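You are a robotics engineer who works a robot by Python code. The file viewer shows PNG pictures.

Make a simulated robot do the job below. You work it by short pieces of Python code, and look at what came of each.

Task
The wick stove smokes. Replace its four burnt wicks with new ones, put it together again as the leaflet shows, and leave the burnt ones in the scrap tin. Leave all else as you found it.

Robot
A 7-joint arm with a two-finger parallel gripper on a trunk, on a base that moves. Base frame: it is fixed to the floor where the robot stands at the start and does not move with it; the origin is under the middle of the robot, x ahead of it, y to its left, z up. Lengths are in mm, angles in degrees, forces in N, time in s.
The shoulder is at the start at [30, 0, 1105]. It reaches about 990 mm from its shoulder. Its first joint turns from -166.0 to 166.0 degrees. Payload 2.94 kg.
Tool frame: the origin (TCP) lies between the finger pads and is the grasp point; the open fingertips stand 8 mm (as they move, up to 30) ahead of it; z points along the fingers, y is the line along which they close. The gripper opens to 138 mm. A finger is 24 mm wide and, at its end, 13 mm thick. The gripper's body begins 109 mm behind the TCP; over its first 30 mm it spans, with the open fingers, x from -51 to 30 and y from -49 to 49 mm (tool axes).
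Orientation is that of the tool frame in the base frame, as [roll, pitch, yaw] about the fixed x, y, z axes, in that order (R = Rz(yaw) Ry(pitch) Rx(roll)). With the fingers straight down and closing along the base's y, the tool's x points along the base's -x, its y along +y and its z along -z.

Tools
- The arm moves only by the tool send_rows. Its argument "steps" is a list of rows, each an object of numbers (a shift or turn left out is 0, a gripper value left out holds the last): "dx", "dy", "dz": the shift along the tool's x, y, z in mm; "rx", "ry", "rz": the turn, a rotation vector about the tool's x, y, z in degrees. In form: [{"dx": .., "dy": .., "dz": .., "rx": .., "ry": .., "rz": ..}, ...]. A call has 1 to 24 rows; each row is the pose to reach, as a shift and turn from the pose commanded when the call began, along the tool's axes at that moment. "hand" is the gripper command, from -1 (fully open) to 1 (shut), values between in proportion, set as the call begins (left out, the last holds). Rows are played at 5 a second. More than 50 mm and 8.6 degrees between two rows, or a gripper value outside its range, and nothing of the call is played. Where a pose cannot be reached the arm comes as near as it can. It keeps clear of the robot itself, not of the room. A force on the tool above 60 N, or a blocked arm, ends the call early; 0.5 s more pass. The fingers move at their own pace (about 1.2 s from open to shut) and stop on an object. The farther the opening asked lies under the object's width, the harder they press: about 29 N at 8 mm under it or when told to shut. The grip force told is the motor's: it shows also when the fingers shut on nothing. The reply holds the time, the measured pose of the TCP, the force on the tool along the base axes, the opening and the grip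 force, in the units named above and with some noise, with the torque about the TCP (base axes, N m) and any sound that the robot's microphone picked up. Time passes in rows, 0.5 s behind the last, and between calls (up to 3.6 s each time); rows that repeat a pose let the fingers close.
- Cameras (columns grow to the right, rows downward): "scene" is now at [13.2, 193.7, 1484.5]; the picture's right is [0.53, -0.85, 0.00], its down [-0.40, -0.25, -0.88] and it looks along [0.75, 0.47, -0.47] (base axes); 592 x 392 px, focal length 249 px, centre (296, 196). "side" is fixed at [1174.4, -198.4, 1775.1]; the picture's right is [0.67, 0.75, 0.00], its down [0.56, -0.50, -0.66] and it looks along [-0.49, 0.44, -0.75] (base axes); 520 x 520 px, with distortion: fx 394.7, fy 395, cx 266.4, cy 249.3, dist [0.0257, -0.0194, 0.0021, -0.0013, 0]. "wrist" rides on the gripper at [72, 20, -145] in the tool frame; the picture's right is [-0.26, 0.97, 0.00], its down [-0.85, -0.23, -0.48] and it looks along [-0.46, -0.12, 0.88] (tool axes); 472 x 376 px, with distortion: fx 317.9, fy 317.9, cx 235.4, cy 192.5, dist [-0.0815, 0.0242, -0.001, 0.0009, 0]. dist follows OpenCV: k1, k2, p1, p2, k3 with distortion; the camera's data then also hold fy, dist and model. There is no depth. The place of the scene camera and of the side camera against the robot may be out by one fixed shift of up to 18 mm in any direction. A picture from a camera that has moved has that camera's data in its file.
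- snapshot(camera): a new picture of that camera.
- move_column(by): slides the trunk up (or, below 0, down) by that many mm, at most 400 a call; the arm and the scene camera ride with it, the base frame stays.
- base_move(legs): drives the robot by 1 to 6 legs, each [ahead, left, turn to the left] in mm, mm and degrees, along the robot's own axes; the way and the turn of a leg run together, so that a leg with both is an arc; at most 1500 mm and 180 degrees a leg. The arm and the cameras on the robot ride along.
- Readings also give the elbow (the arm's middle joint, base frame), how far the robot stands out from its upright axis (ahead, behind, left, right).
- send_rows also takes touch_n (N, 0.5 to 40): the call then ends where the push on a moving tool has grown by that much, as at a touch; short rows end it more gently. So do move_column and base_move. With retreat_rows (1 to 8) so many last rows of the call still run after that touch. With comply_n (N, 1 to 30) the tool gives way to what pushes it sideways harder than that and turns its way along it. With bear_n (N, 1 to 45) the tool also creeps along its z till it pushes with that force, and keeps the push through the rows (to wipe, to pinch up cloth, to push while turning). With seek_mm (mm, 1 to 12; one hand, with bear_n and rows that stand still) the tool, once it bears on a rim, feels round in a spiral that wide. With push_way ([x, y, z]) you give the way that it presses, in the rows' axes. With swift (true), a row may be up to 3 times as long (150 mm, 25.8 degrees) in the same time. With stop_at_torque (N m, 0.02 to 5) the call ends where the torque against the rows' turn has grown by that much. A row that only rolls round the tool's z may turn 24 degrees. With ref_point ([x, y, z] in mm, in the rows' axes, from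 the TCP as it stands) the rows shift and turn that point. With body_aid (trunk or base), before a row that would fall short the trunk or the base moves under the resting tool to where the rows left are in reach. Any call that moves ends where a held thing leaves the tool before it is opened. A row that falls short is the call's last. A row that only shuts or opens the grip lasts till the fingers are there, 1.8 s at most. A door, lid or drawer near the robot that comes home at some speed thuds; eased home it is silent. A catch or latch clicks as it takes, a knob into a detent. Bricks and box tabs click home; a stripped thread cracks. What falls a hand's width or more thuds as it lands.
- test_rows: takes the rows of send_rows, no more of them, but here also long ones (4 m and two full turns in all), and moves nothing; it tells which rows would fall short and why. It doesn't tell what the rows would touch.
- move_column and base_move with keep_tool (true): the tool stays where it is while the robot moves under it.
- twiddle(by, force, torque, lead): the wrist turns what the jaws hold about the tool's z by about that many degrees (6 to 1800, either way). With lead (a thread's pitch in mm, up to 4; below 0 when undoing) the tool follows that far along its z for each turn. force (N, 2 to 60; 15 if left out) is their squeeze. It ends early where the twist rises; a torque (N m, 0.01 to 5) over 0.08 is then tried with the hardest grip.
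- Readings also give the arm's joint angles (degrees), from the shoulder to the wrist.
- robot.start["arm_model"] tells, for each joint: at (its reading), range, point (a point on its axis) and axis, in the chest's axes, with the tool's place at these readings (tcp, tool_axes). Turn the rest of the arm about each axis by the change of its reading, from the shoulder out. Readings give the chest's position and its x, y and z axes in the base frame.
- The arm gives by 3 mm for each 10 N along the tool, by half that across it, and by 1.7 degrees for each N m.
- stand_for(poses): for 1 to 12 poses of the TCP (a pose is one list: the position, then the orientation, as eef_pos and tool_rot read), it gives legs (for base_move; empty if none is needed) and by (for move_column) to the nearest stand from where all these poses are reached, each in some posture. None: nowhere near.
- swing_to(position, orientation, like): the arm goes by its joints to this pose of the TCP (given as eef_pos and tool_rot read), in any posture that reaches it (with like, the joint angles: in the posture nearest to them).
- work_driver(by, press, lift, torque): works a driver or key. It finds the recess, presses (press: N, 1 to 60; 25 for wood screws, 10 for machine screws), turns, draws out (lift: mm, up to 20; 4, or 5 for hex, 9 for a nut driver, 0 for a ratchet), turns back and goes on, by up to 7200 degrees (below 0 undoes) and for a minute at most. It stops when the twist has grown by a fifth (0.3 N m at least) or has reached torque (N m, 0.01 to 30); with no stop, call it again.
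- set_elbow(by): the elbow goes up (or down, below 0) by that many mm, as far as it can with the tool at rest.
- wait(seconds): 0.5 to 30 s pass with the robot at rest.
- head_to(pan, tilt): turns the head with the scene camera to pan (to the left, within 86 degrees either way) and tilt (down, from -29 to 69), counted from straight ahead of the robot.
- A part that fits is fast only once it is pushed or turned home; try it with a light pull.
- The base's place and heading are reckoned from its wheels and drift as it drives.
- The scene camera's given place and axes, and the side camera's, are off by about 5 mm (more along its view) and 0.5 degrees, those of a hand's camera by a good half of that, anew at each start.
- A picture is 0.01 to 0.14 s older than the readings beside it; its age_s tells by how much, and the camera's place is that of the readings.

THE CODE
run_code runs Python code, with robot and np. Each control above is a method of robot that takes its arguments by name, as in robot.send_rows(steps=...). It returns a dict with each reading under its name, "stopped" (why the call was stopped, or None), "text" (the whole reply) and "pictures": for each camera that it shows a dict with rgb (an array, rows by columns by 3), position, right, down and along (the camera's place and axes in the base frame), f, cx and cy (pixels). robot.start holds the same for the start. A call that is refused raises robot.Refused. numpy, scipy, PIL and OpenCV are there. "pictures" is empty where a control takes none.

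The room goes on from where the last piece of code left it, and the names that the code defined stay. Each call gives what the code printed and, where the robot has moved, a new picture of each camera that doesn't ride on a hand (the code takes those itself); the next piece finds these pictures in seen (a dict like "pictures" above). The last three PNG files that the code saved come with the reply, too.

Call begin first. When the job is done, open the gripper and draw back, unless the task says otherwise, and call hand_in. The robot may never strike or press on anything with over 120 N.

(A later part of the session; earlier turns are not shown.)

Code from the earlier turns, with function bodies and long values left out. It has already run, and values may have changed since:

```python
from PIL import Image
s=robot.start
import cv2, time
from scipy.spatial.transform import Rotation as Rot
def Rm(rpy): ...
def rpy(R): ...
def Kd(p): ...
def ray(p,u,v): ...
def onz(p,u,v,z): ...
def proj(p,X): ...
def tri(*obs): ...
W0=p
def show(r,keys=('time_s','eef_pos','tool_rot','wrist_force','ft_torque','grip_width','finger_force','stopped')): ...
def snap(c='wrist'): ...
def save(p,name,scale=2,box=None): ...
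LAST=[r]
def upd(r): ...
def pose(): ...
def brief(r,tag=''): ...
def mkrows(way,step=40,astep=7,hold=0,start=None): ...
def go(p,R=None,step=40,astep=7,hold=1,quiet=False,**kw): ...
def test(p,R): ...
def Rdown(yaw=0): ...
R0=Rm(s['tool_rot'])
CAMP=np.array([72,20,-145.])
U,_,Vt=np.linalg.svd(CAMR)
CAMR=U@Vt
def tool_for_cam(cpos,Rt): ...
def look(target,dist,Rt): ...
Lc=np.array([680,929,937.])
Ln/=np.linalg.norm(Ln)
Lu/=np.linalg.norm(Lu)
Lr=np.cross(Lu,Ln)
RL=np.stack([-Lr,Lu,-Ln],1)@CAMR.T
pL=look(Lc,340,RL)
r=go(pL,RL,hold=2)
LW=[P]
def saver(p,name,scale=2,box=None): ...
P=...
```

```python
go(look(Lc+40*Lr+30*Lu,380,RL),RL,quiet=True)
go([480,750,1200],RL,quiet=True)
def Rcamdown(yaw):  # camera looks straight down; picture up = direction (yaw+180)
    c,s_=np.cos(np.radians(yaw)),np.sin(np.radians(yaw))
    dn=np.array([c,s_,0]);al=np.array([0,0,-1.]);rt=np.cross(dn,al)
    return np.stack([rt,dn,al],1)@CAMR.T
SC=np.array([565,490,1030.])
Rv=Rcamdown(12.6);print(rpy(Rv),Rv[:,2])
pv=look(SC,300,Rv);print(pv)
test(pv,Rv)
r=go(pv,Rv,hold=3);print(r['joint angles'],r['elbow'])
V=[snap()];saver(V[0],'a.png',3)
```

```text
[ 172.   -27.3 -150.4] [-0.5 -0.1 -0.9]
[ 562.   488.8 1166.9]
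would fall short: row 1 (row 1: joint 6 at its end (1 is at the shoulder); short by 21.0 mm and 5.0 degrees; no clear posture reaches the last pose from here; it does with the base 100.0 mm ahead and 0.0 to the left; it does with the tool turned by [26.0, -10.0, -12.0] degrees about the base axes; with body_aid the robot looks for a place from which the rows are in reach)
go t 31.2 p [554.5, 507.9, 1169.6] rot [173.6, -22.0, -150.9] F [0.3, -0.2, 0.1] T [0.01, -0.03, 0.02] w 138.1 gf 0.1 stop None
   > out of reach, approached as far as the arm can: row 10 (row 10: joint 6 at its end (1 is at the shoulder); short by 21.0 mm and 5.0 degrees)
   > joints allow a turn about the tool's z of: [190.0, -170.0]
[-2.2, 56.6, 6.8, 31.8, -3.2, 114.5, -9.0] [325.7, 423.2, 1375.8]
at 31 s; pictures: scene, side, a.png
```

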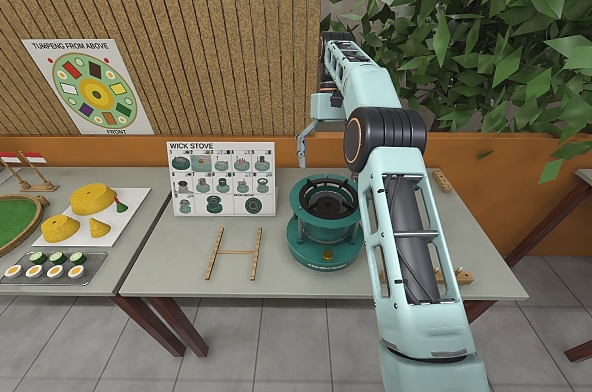

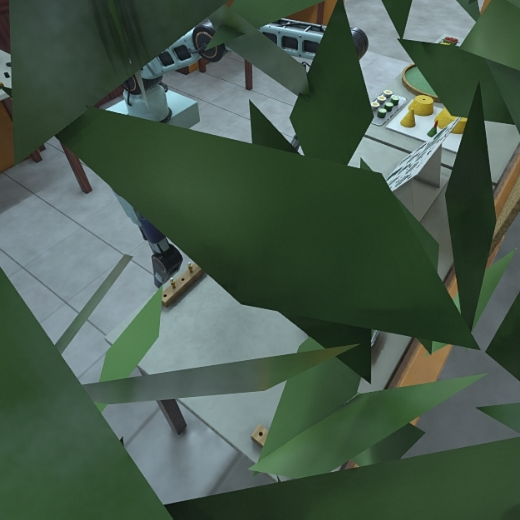

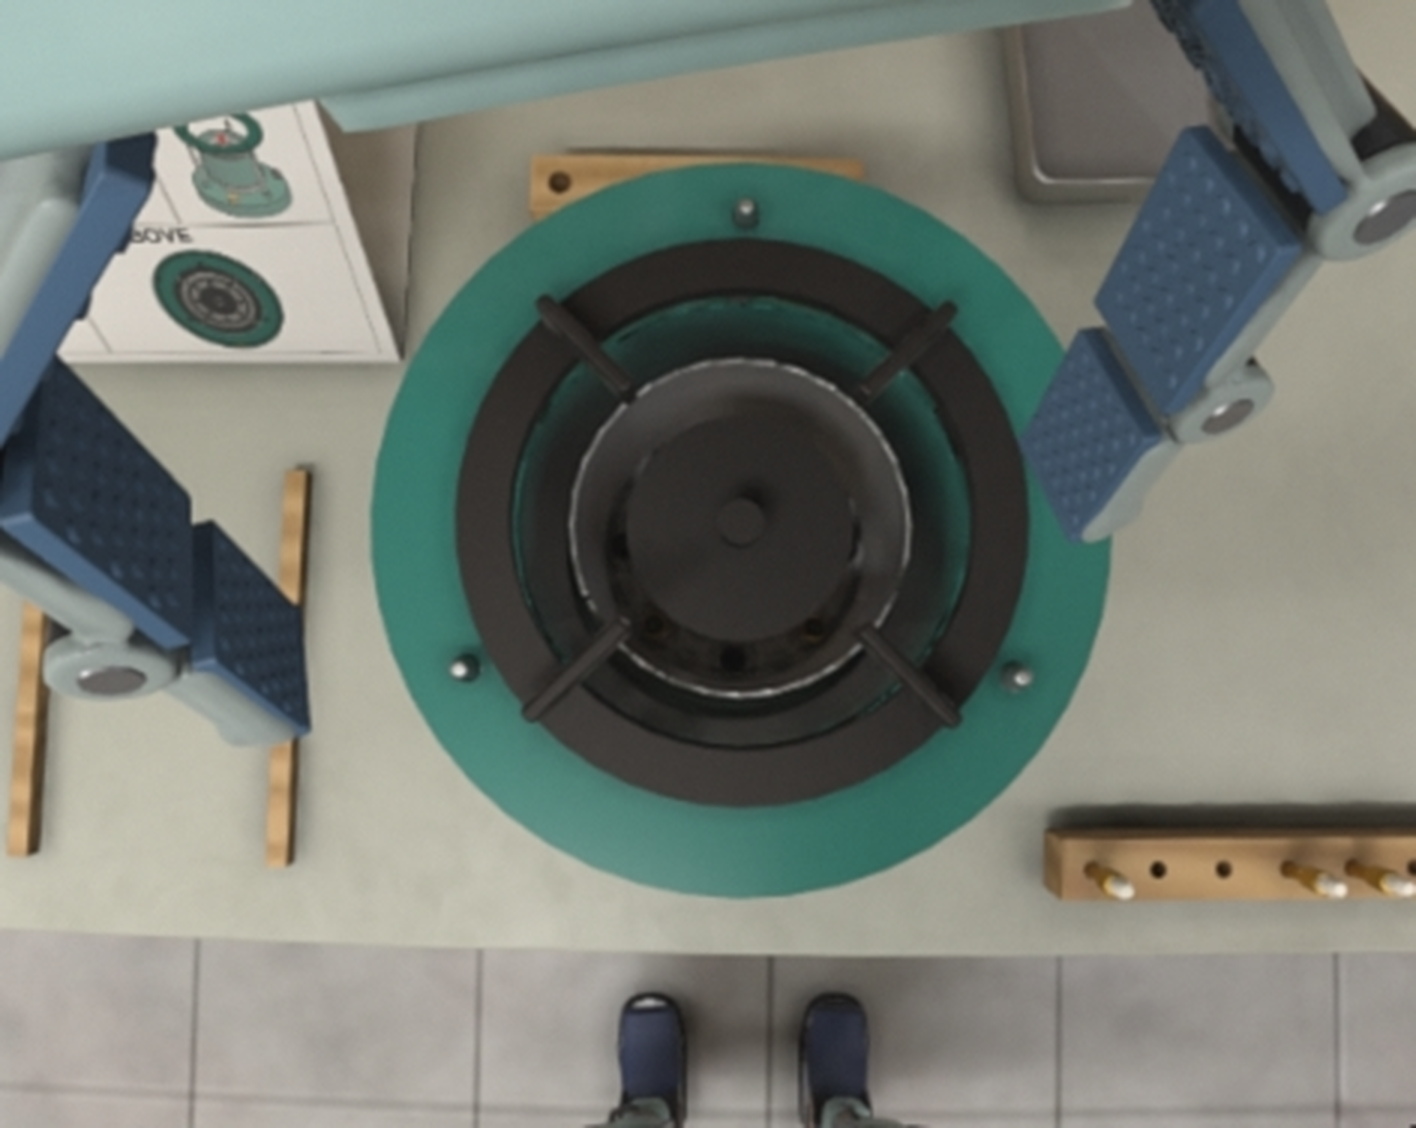

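```python
def snapp():
    P=snap();P['pose']=pose();return P
V[0]['pose']=pose()
SC=np.array([565,492,1020.])
for i,yw in enumerate([27.6,90,-45]):
    R=Rdown(yw);pv=look(SC,310,R)
    r=go(pv,R,hold=3);V.append(snapp());save(V[-1],'abc'[i]+'.png',3)
```

```text
go t 32.7 p [494.9, 476.4, 1149.8] rot [179.9, -0.2, -152.5] F [-0.4, -0.6, -0.2] T [-0.05, 0.0, -0.04] w 138.1 gf 0.2 stop None
   > mean force: [-0.38, 0.04, -0.07]
   > joints allow a turn about the tool's z of: [230.0, -210.0]
go t 35.2 p [544.3, 421.2, 1147.1] rot [180.0, 0.2, -90.1] F [-0.2, 0.1, -0.6] T [-0.03, -0.01, 0.03] w 138.1 gf 0.0 stop None
   > mean force: [-0.05, 0.03, -0.01]
   > joints allow a turn about the tool's z of: [290.0, -130.0]
go t 39.9 p [529.0, 553.9, 1147.1] rot [-179.8, 0.1, 135.2] F [0.2, 0.4, -0.2] T [0.01, 0.04, -0.01] w 138.1 gf 0.1 stop None
   > mean force: [-0.17, -0.03, -0.17]
   > joints allow a turn about the tool's z of: [140.0, -270.0]
at 40 s; pictures: scene, side, a.png, b.png, c.png
```

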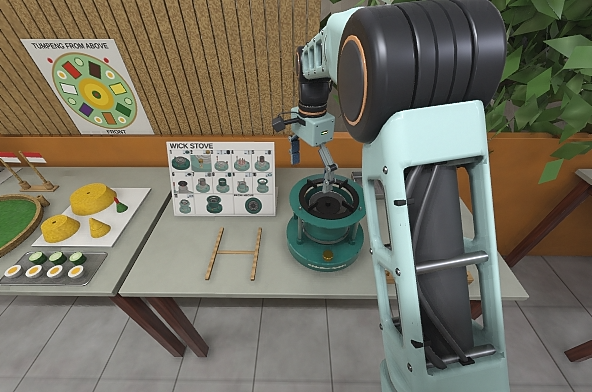

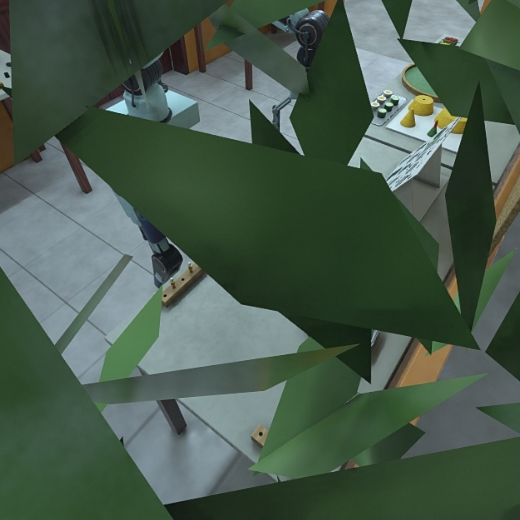

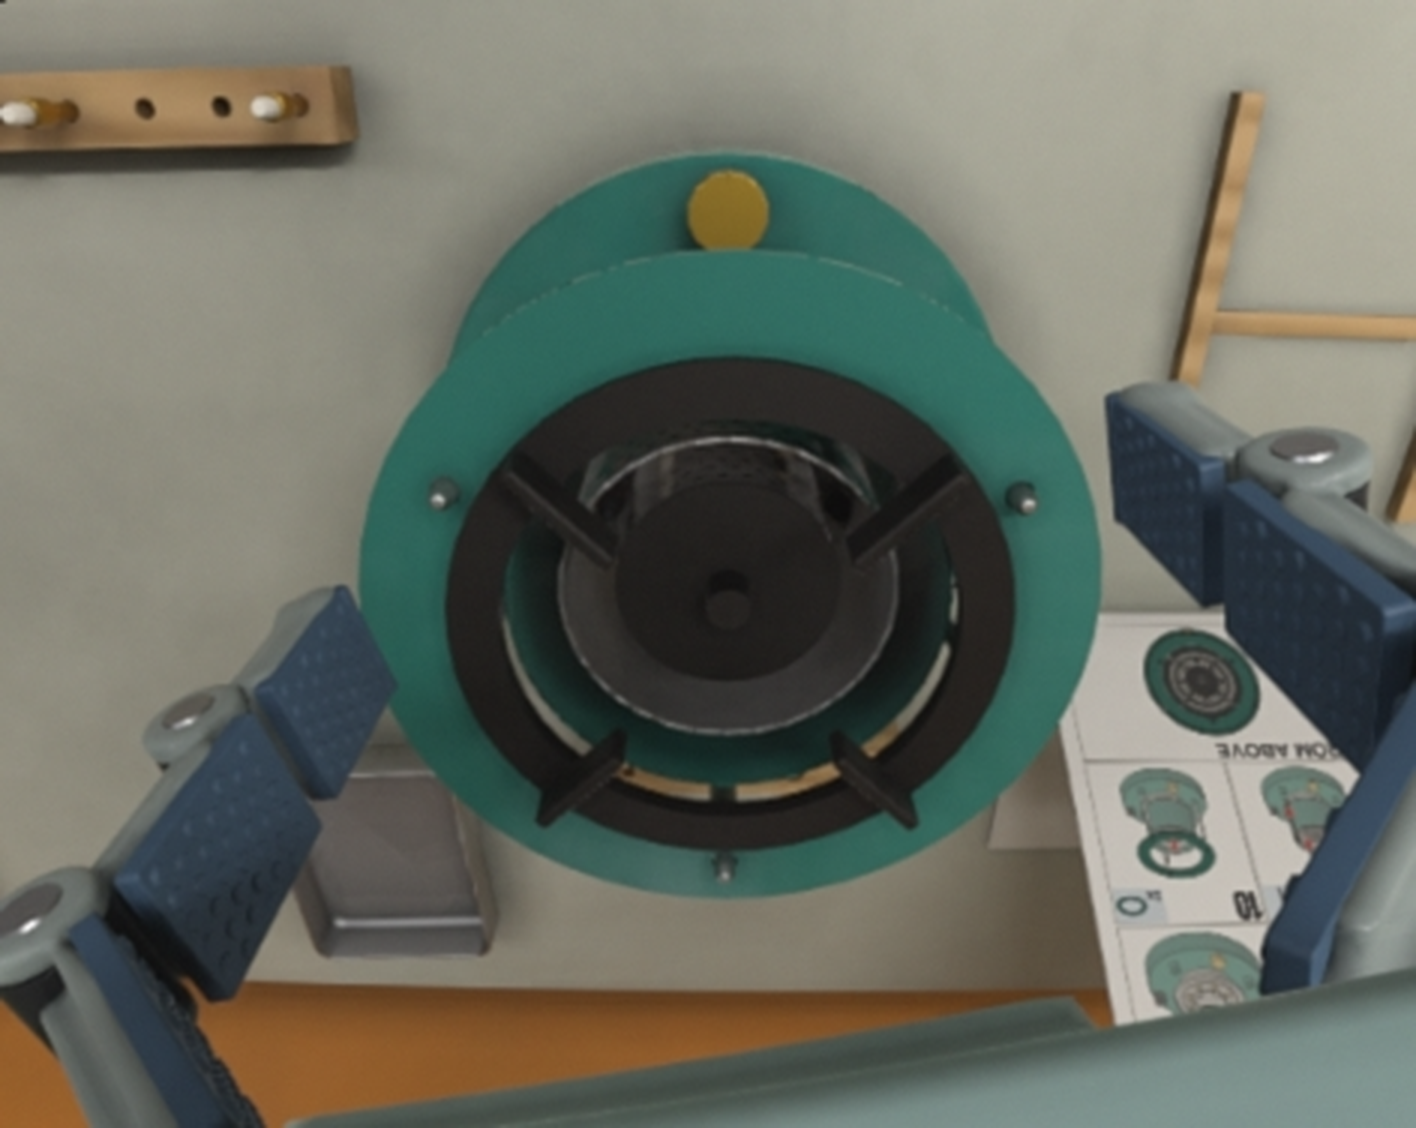

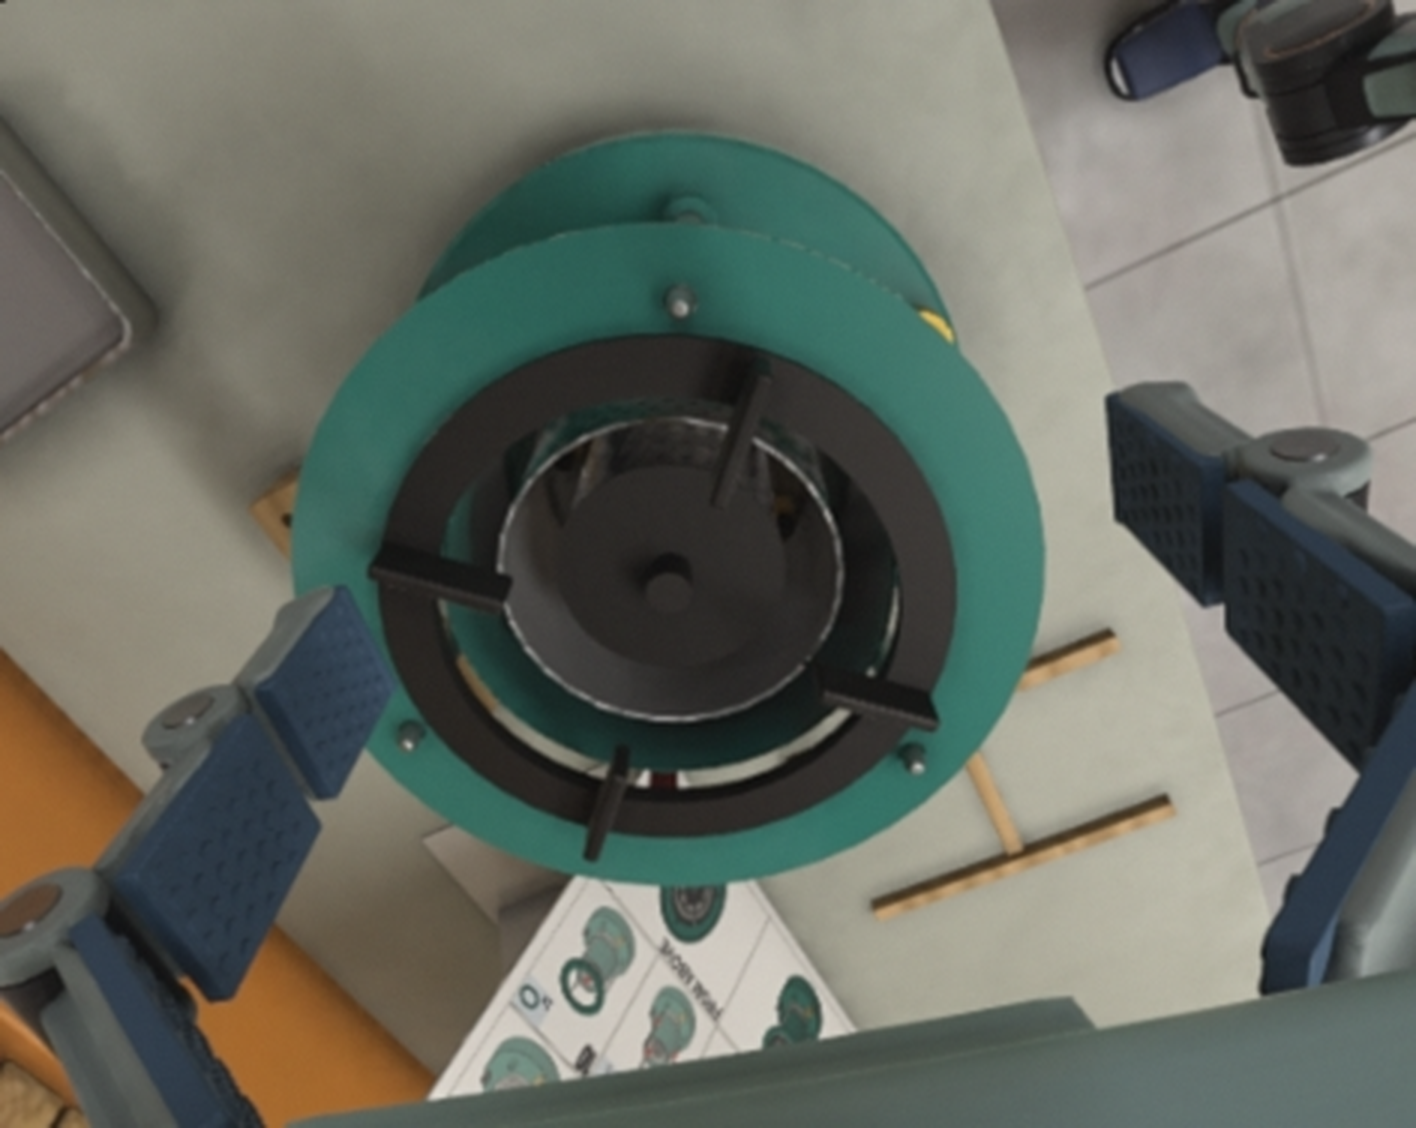

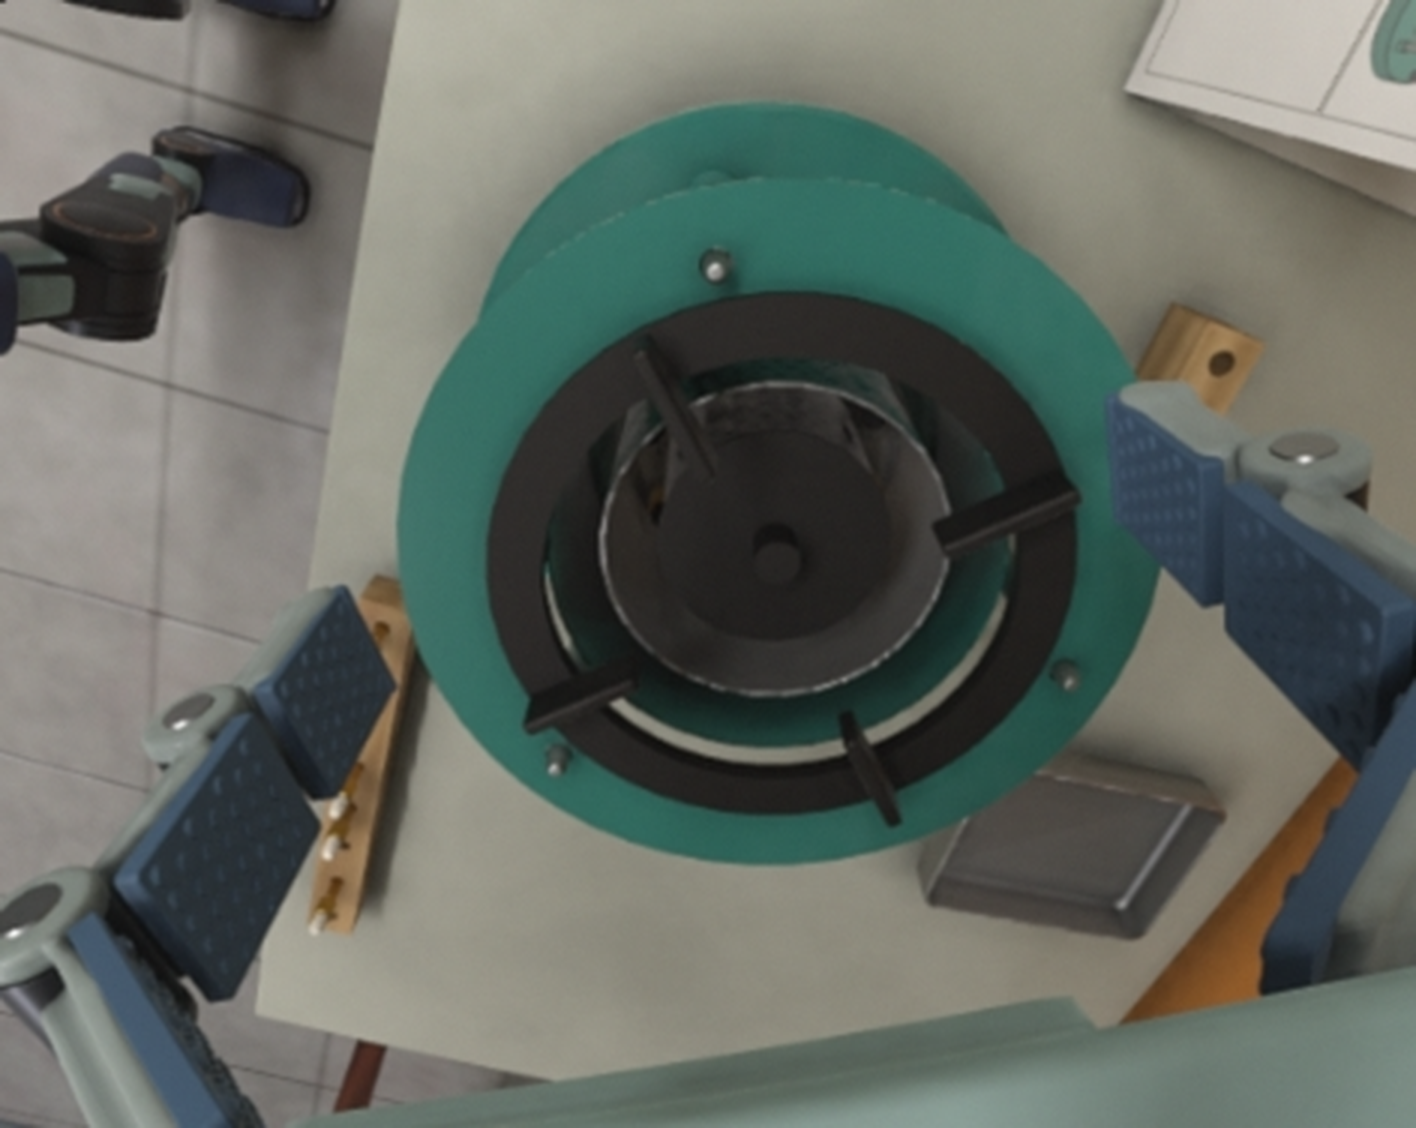

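```python
def px(U,V_,sc=3,box=(0,0)): return (box[0]+(U+.5)/sc-.5, box[1]+(V_+.5)/sc-.5)
def pr(U,V_): return px(1415-U,1127-V_)
obs={'A':[pr(1022,679),px(439,498),px(680,308),px(553,766)],
'B':[pr(459,669),px(1028,504),px(917,765),px(715,270)],
'C':[pr(746,208),px(723,873),px(407,741),px(1070,681)],
'K':[pr(741,521),px(728,609),px(668,592),px(777,563)]}
PT={}
for k,o in obs.items():
    X,e=tri(*[(V[i],*o[i]) for i in range(4)]);PT[k]=X;print(k,X,e)
c=(PT['A']+PT['B']+PT['C'])/3;print(c,[np.linalg.norm((PT[k]-c)[:2]) for k in 'ABC'])
for P in V:
    p_,R_=P['pose'];print(R_.T@(P['position']-p_), np.degrees(Rot.from_matrix(CAMR.T@R_.T@np.stack([P['right'],P['down'],P['along']],1)).as_rotvec()).round(2).tolist())
```

```text
A [ 550.9  402.6 1029.2] [2.1 0.4 2.5 1.7]
B [ 514.5  577.7 1029.7] [2.4 0.7 3.2 2.2]
C [ 685.   521.9 1028.2] [2.1 0.4 2.8 2.3]
K [ 583.9  500.6 1004.5] [2.2 0.5 2.8 2.2]
[ 583.4  500.7 1029. ] [np.float64(103.39314765200024), np.float64(103.33136407993898), np.float64(103.73685335785423)]
[  72.7   19.2 -145. ] [-0.04, -0.06, 0.02]
[  74.2   18.5 -144.1] [-0.05, -0.15, 0.08]
[  73.9   17.9 -144.2] [-0.01, 0.05, 0.05]
[  72.5   18.1 -143.9] [-0.2, -0.02, 0.12]
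at 40 s; pictures: none, as the robot has not moved
```

```python
np.set_printoptions(precision=2,suppress=True)
prev=None
for i in range(6):
    r=upd(robot.wait(seconds=0.7));P=snapp()
    g=cv2.cvtColor(P['rgb'],cv2.COLOR_RGB2GRAY).astype(np.float32)[40:260,140:350]
    sh=cv2.phaseCorrelate(prev,g)[0] if prev is not None else None
    if prev is None: prev=g.copy()
    print(r['time_s'],r['eef_pos'],r['tool_rot'],P['position'],P['along'].round(4).tolist(),r['chest position'],r['robot x, y, heading'],sh,r['wrist_force'],r.get('mean force'))
print(r['text'])
```

```text
40.6 [529.0, 553.7, 1147.2] [-179.8, 0.1, 135.3] [ 490.4  618.2 1290.9] [0.239, -0.4172, -0.8768] [-11.2, 331.1, 1205.2] [-13.3, 333.4, 12.4] None [0.0, 0.7, -0.3] [-0.09, -0.26, 0.11]
41.3 [529.0, 553.7, 1147.2] [-179.8, 0.1, 135.3] [ 490.4  618.2 1290.8] [0.239, -0.4173, -0.8768] [-11.2, 331.1, 1205.2] [-13.3, 333.4, 12.4] (-0.006079099361613771, 0.5079368945316673) [0.1, 0.8, 0.7] [0.0, 0.14, -0.21]
42.0 [529.0, 553.7, 1147.2] [-179.8, 0.1, 135.3] [ 490.4  618.2 1290.8] [0.239, -0.4172, -0.8768] [-11.2, 331.1, 1205.2] [-13.3, 333.4, 12.4] (-0.0034204108437023706, 0.518415230579933) [-1.0, -0.2, 0.2] [0.24, -0.09, -0.24]
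42.7 [529.0, 553.7, 1147.2] [-179.8, 0.1, 135.3] [ 490.4  618.2 1290.8] [0.239, -0.4172, -0.8768] [-11.2, 331.1, 1205.2] [-13.3, 333.4, 12.4] (-0.013615859053331292, 0.5042402365401841) [0.1, 0.1, 0.2] [0.29, -0.07, 0.13]
43.4 [529.0, 553.7, 1147.2] [-179.8, 0.1, 135.3] [ 490.5  618.2 1290.8] [0.239, -0.4172, -0.8768] [-11.2, 331.1, 1205.2] [-13.3, 333.4, 12.4] (-0.015549842892752963, 0.5064617948194581) [0.5, -0.9, -0.4] [-0.02, -0.09, -0.03]
44.1 [529.0, 553.7, 1147.2] [-179.8, 0.1, 135.3] [ 490.4  618.2 1290.8] [0.239, -0.4172, -0.8768] [-11.2, 331.1, 1205.2] [-13.3, 333.4, 12.4] (-0.00119300139469658, 0.5184199074493137) [-0.2, -0.1, 0.1] [0.13, 0.13, -0.02]
time_s: 44.1
eef_pos: [529.0, 553.7, 1147.2]
tool_rot: [-179.8, 0.1, 135.3]
wrist_force: [-0.2, -0.1, 0.1]
mean force: [0.13, 0.13, -0.02]
ft_torque: [-0.03, -0.01, 0.01]
grip_width: 138.1
finger_force: 0.1
joint angles: [-15.5, 30.8, -7.6, 78.1, 3.8, 71.5, 65.1]
elbow: [209.8, 435.8, 1495.8]
trunk travel left (down, up): [-425.0, 29.0]
robot x, y, heading: [-13.3, 333.4, 12.4]
stands out: [658.0, 283.0, 283.0, 283.0]
chest position: [-11.2, 331.1, 1205.2]
chest axes: [[0.9761, 0.2174, 0.0], [-0.2174, 0.9761, 0.0], [0.0, 0.0, 1.0]]
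head pan, tilt: [0.0, 42.1]
at 44 s; pictures: scene, side
```

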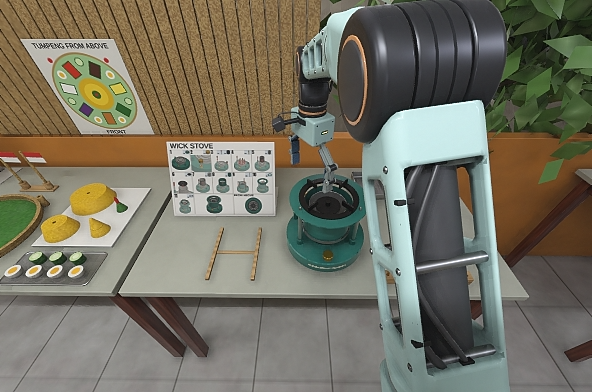

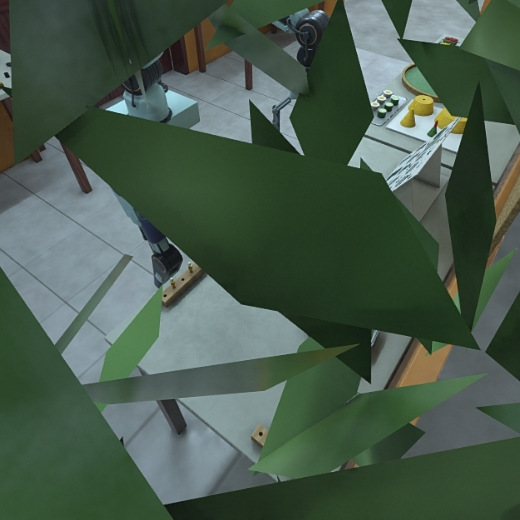

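```python
for P in V+[snapp()]:
    p_,R_=P['pose'];print(P['position']-p_-R_@CAMP)
RK=np.array([470,170,845.])
C=[]
go([480,300,1150],Rdown(12.6),quiet=True)
for i,(yw,d) in enumerate([(27.6,290),(-30,290),(90,290)]):
    R=Rdown(yw);pv=look(RK+[10,-40,0],d,R)
    if i==0: go(pv+[0,0,150],R,quiet=True)
    r=go(pv,R,hold=4);C.append(snapp());save(C[-1],'abc'[i]+'.png',3)
```

```text
[-0.16 -1.04  0.16]
[-1.27 -2.4  -0.89]
[ 2.13 -1.93 -0.85]
[-1.68 -0.96 -1.1 ]
[-1.67 -0.9  -1.2 ]
go t 49.8 p [418.6, 112.2, 952.1] rot [-179.9, 0.0, -152.5] F [-0.1, 0.2, -0.2] T [0.01, 0.0, 0.02] w 138.1 gf 0.1 stop None
   > mean force: [0.22, -0.2, -0.79]
   > joints allow a turn about the tool's z of: [280.0, -170.0]
go t 52.5 p [436.0, 174.6, 953.8] rot [-179.8, 0.1, 150.0] F [0.6, -0.4, -0.2] T [-0.01, -0.01, 0.02] w 138.1 gf 0.1 stop None
   > mean force: [0.18, 0.25, 0.19]
   > joints allow a turn about the tool's z of: [210.0, -230.0]
go t 57.0 p [463.4, 72.0, 956.3] rot [179.6, 0.2, -90.0] F [-0.4, -0.4, -0.2] T [-0.01, 0.0, -0.02] w 138.1 gf 0.0 stop None
   > mean force: [-0.15, -0.26, 0.2]
   > joints allow a turn about the tool's z of: [340.0, -90.0]
at 57 s; pictures: scene, side, a.png, b.png, c.png
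```

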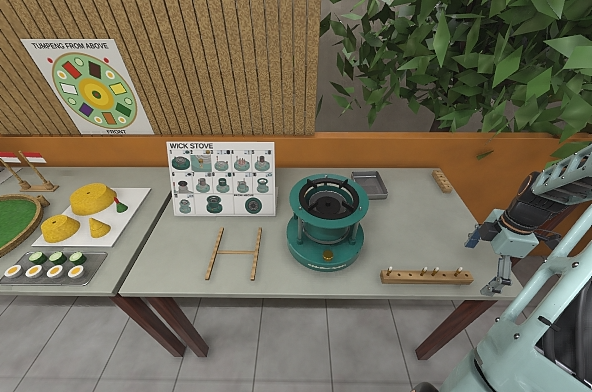

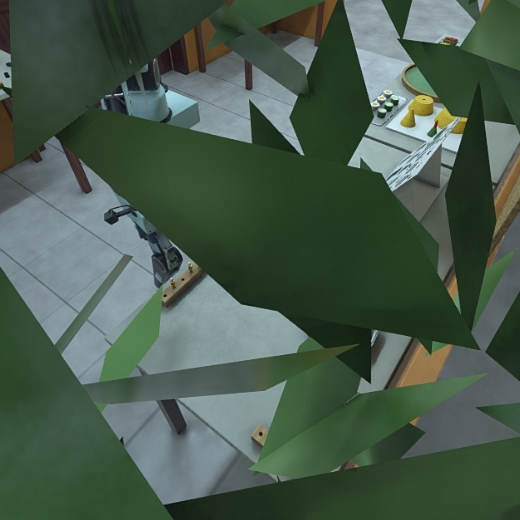

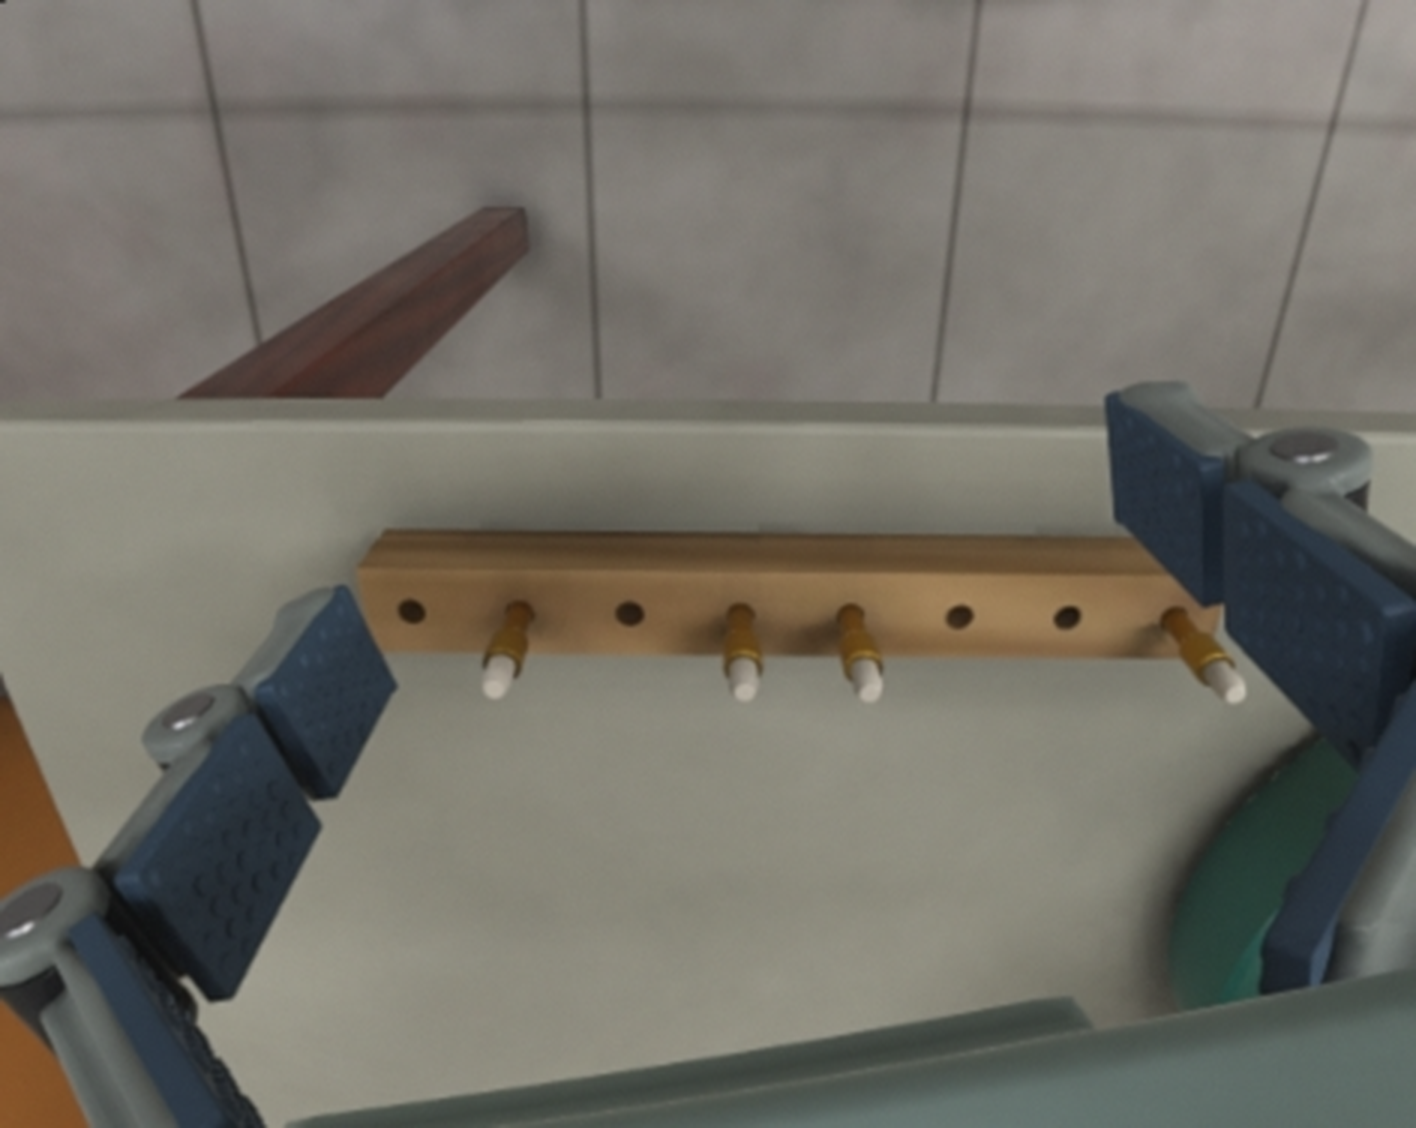

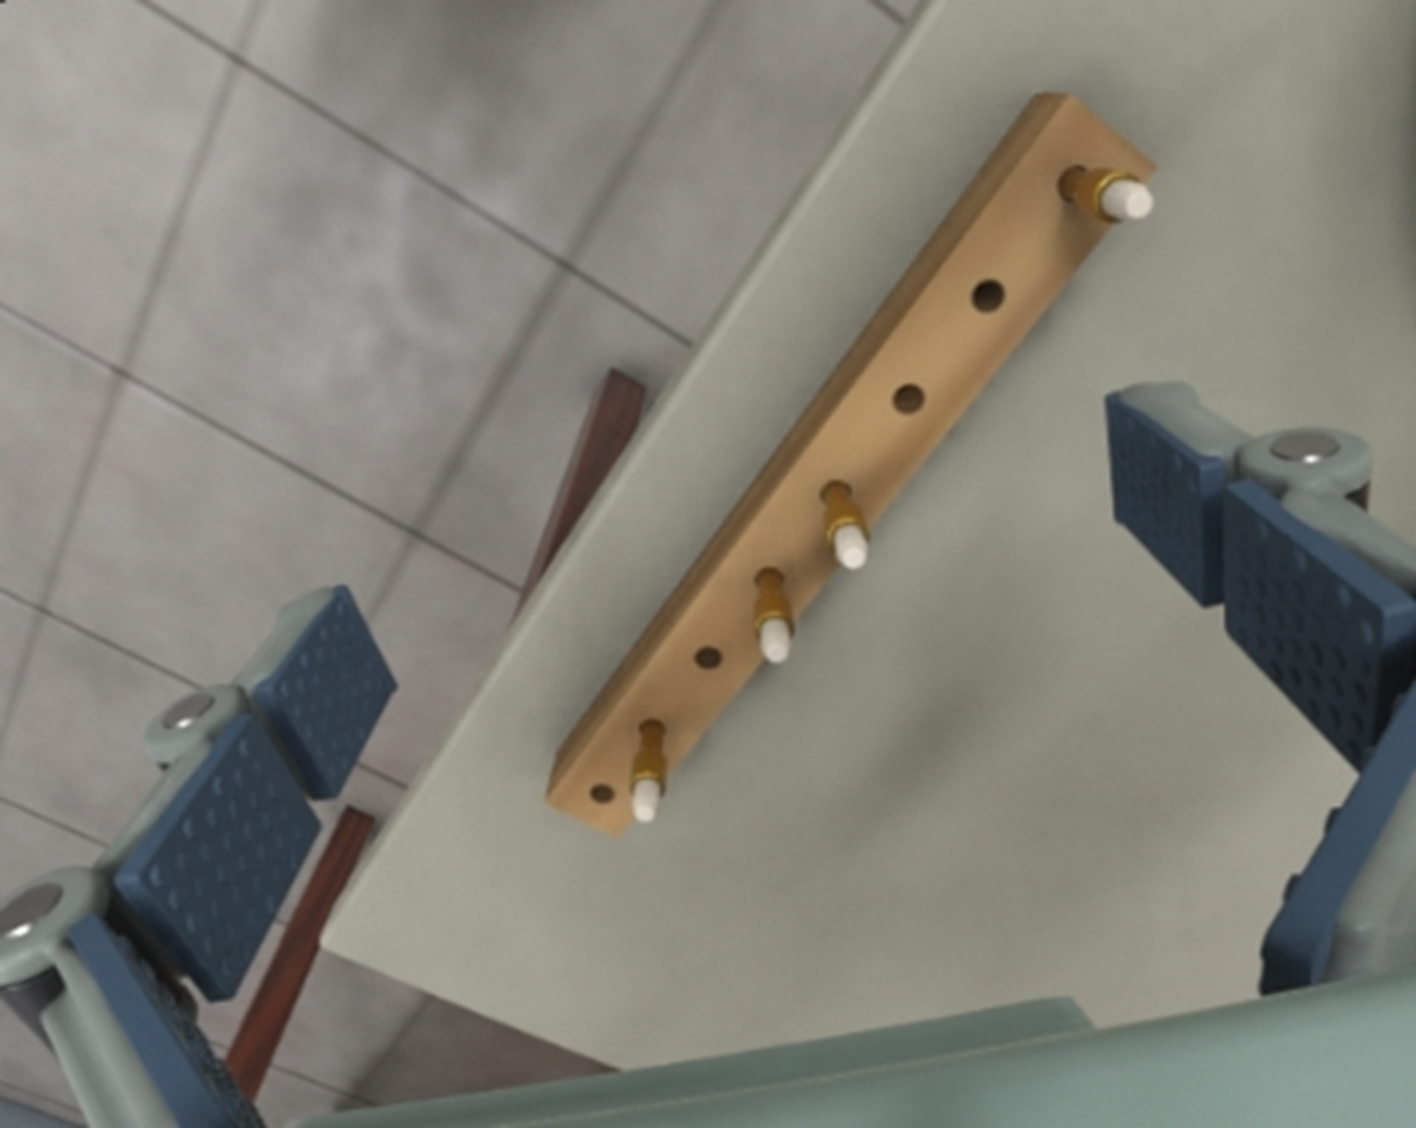

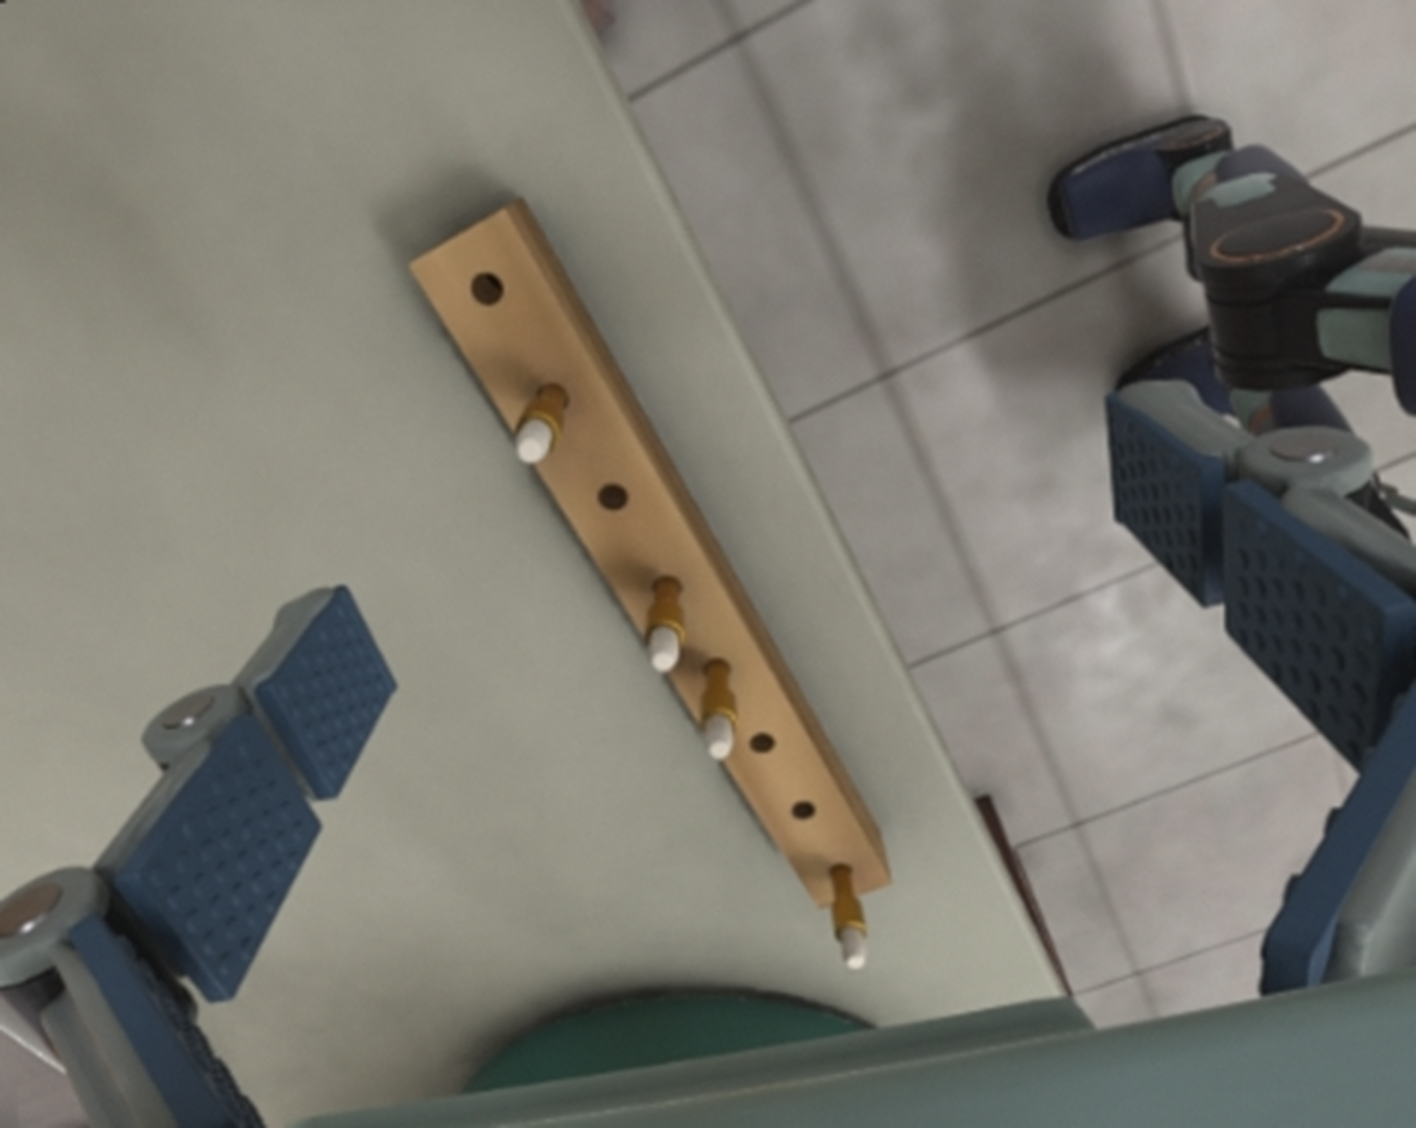

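```python
RK=np.array([485,130,840.])
def tilt(R,ax,deg): return Rot.from_rotvec(np.array(ax,float)*np.radians(deg)).as_matrix()@R
views=[(Rdown(100),240,[0,0,0]),(Rdown(45),250,[30,0,0]),(tilt(Rdown(20),[0,1,0],-20),270,[0,0,0]),(tilt(Rdown(0),[0,1,0],15),300,[-40,0,0]),(Rdown(-40),250,[0,-20,0]),(Rdown(-90),260,[0,-30,0]),(Rdown(-140),270,[0,-20,0]),(Rdown(-167),330,[0,0,0])]
for R,d,o in views:
    pv=look(RK+o,d,R);print(pv)
    r=go(pv,R,hold=4,quiet=True);C.append(snapp())
    if r['stopped']: break
ims=[Image.fromarray(P['rgb']) for P in C[3:]]
M=Image.new('RGB',(472*3,376*3))
for i,im in enumerate(ims): M.paste(im,(472*(i%3),376*(i//3)))
M.save('a.png');brief(r)
```

```text
[481.96  90.72 906.13]
[476.95 107.59 914.93]
[403.15 124.96 908.67]
[412.32 147.27 971.87]
[459.36 145.95 914.93]
[497.3  147.34 923.72]
[533.48 133.01 932.52]
[567.16 127.42 985.3 ]
 t 73.8 p [568.1, 125.3, 984.6] rot [180.0, 0.2, 12.8] F [1.3, 0.6, 0.0] T [0.01, 0.03, 0.03] w 138.1 gf 0.0 stop None
   > mean force: [-0.03, 0.32, 0.12]
   > joints allow a turn about the tool's z of: [60.0, -350.0]
at 74 s; pictures: scene, side, a.png
```

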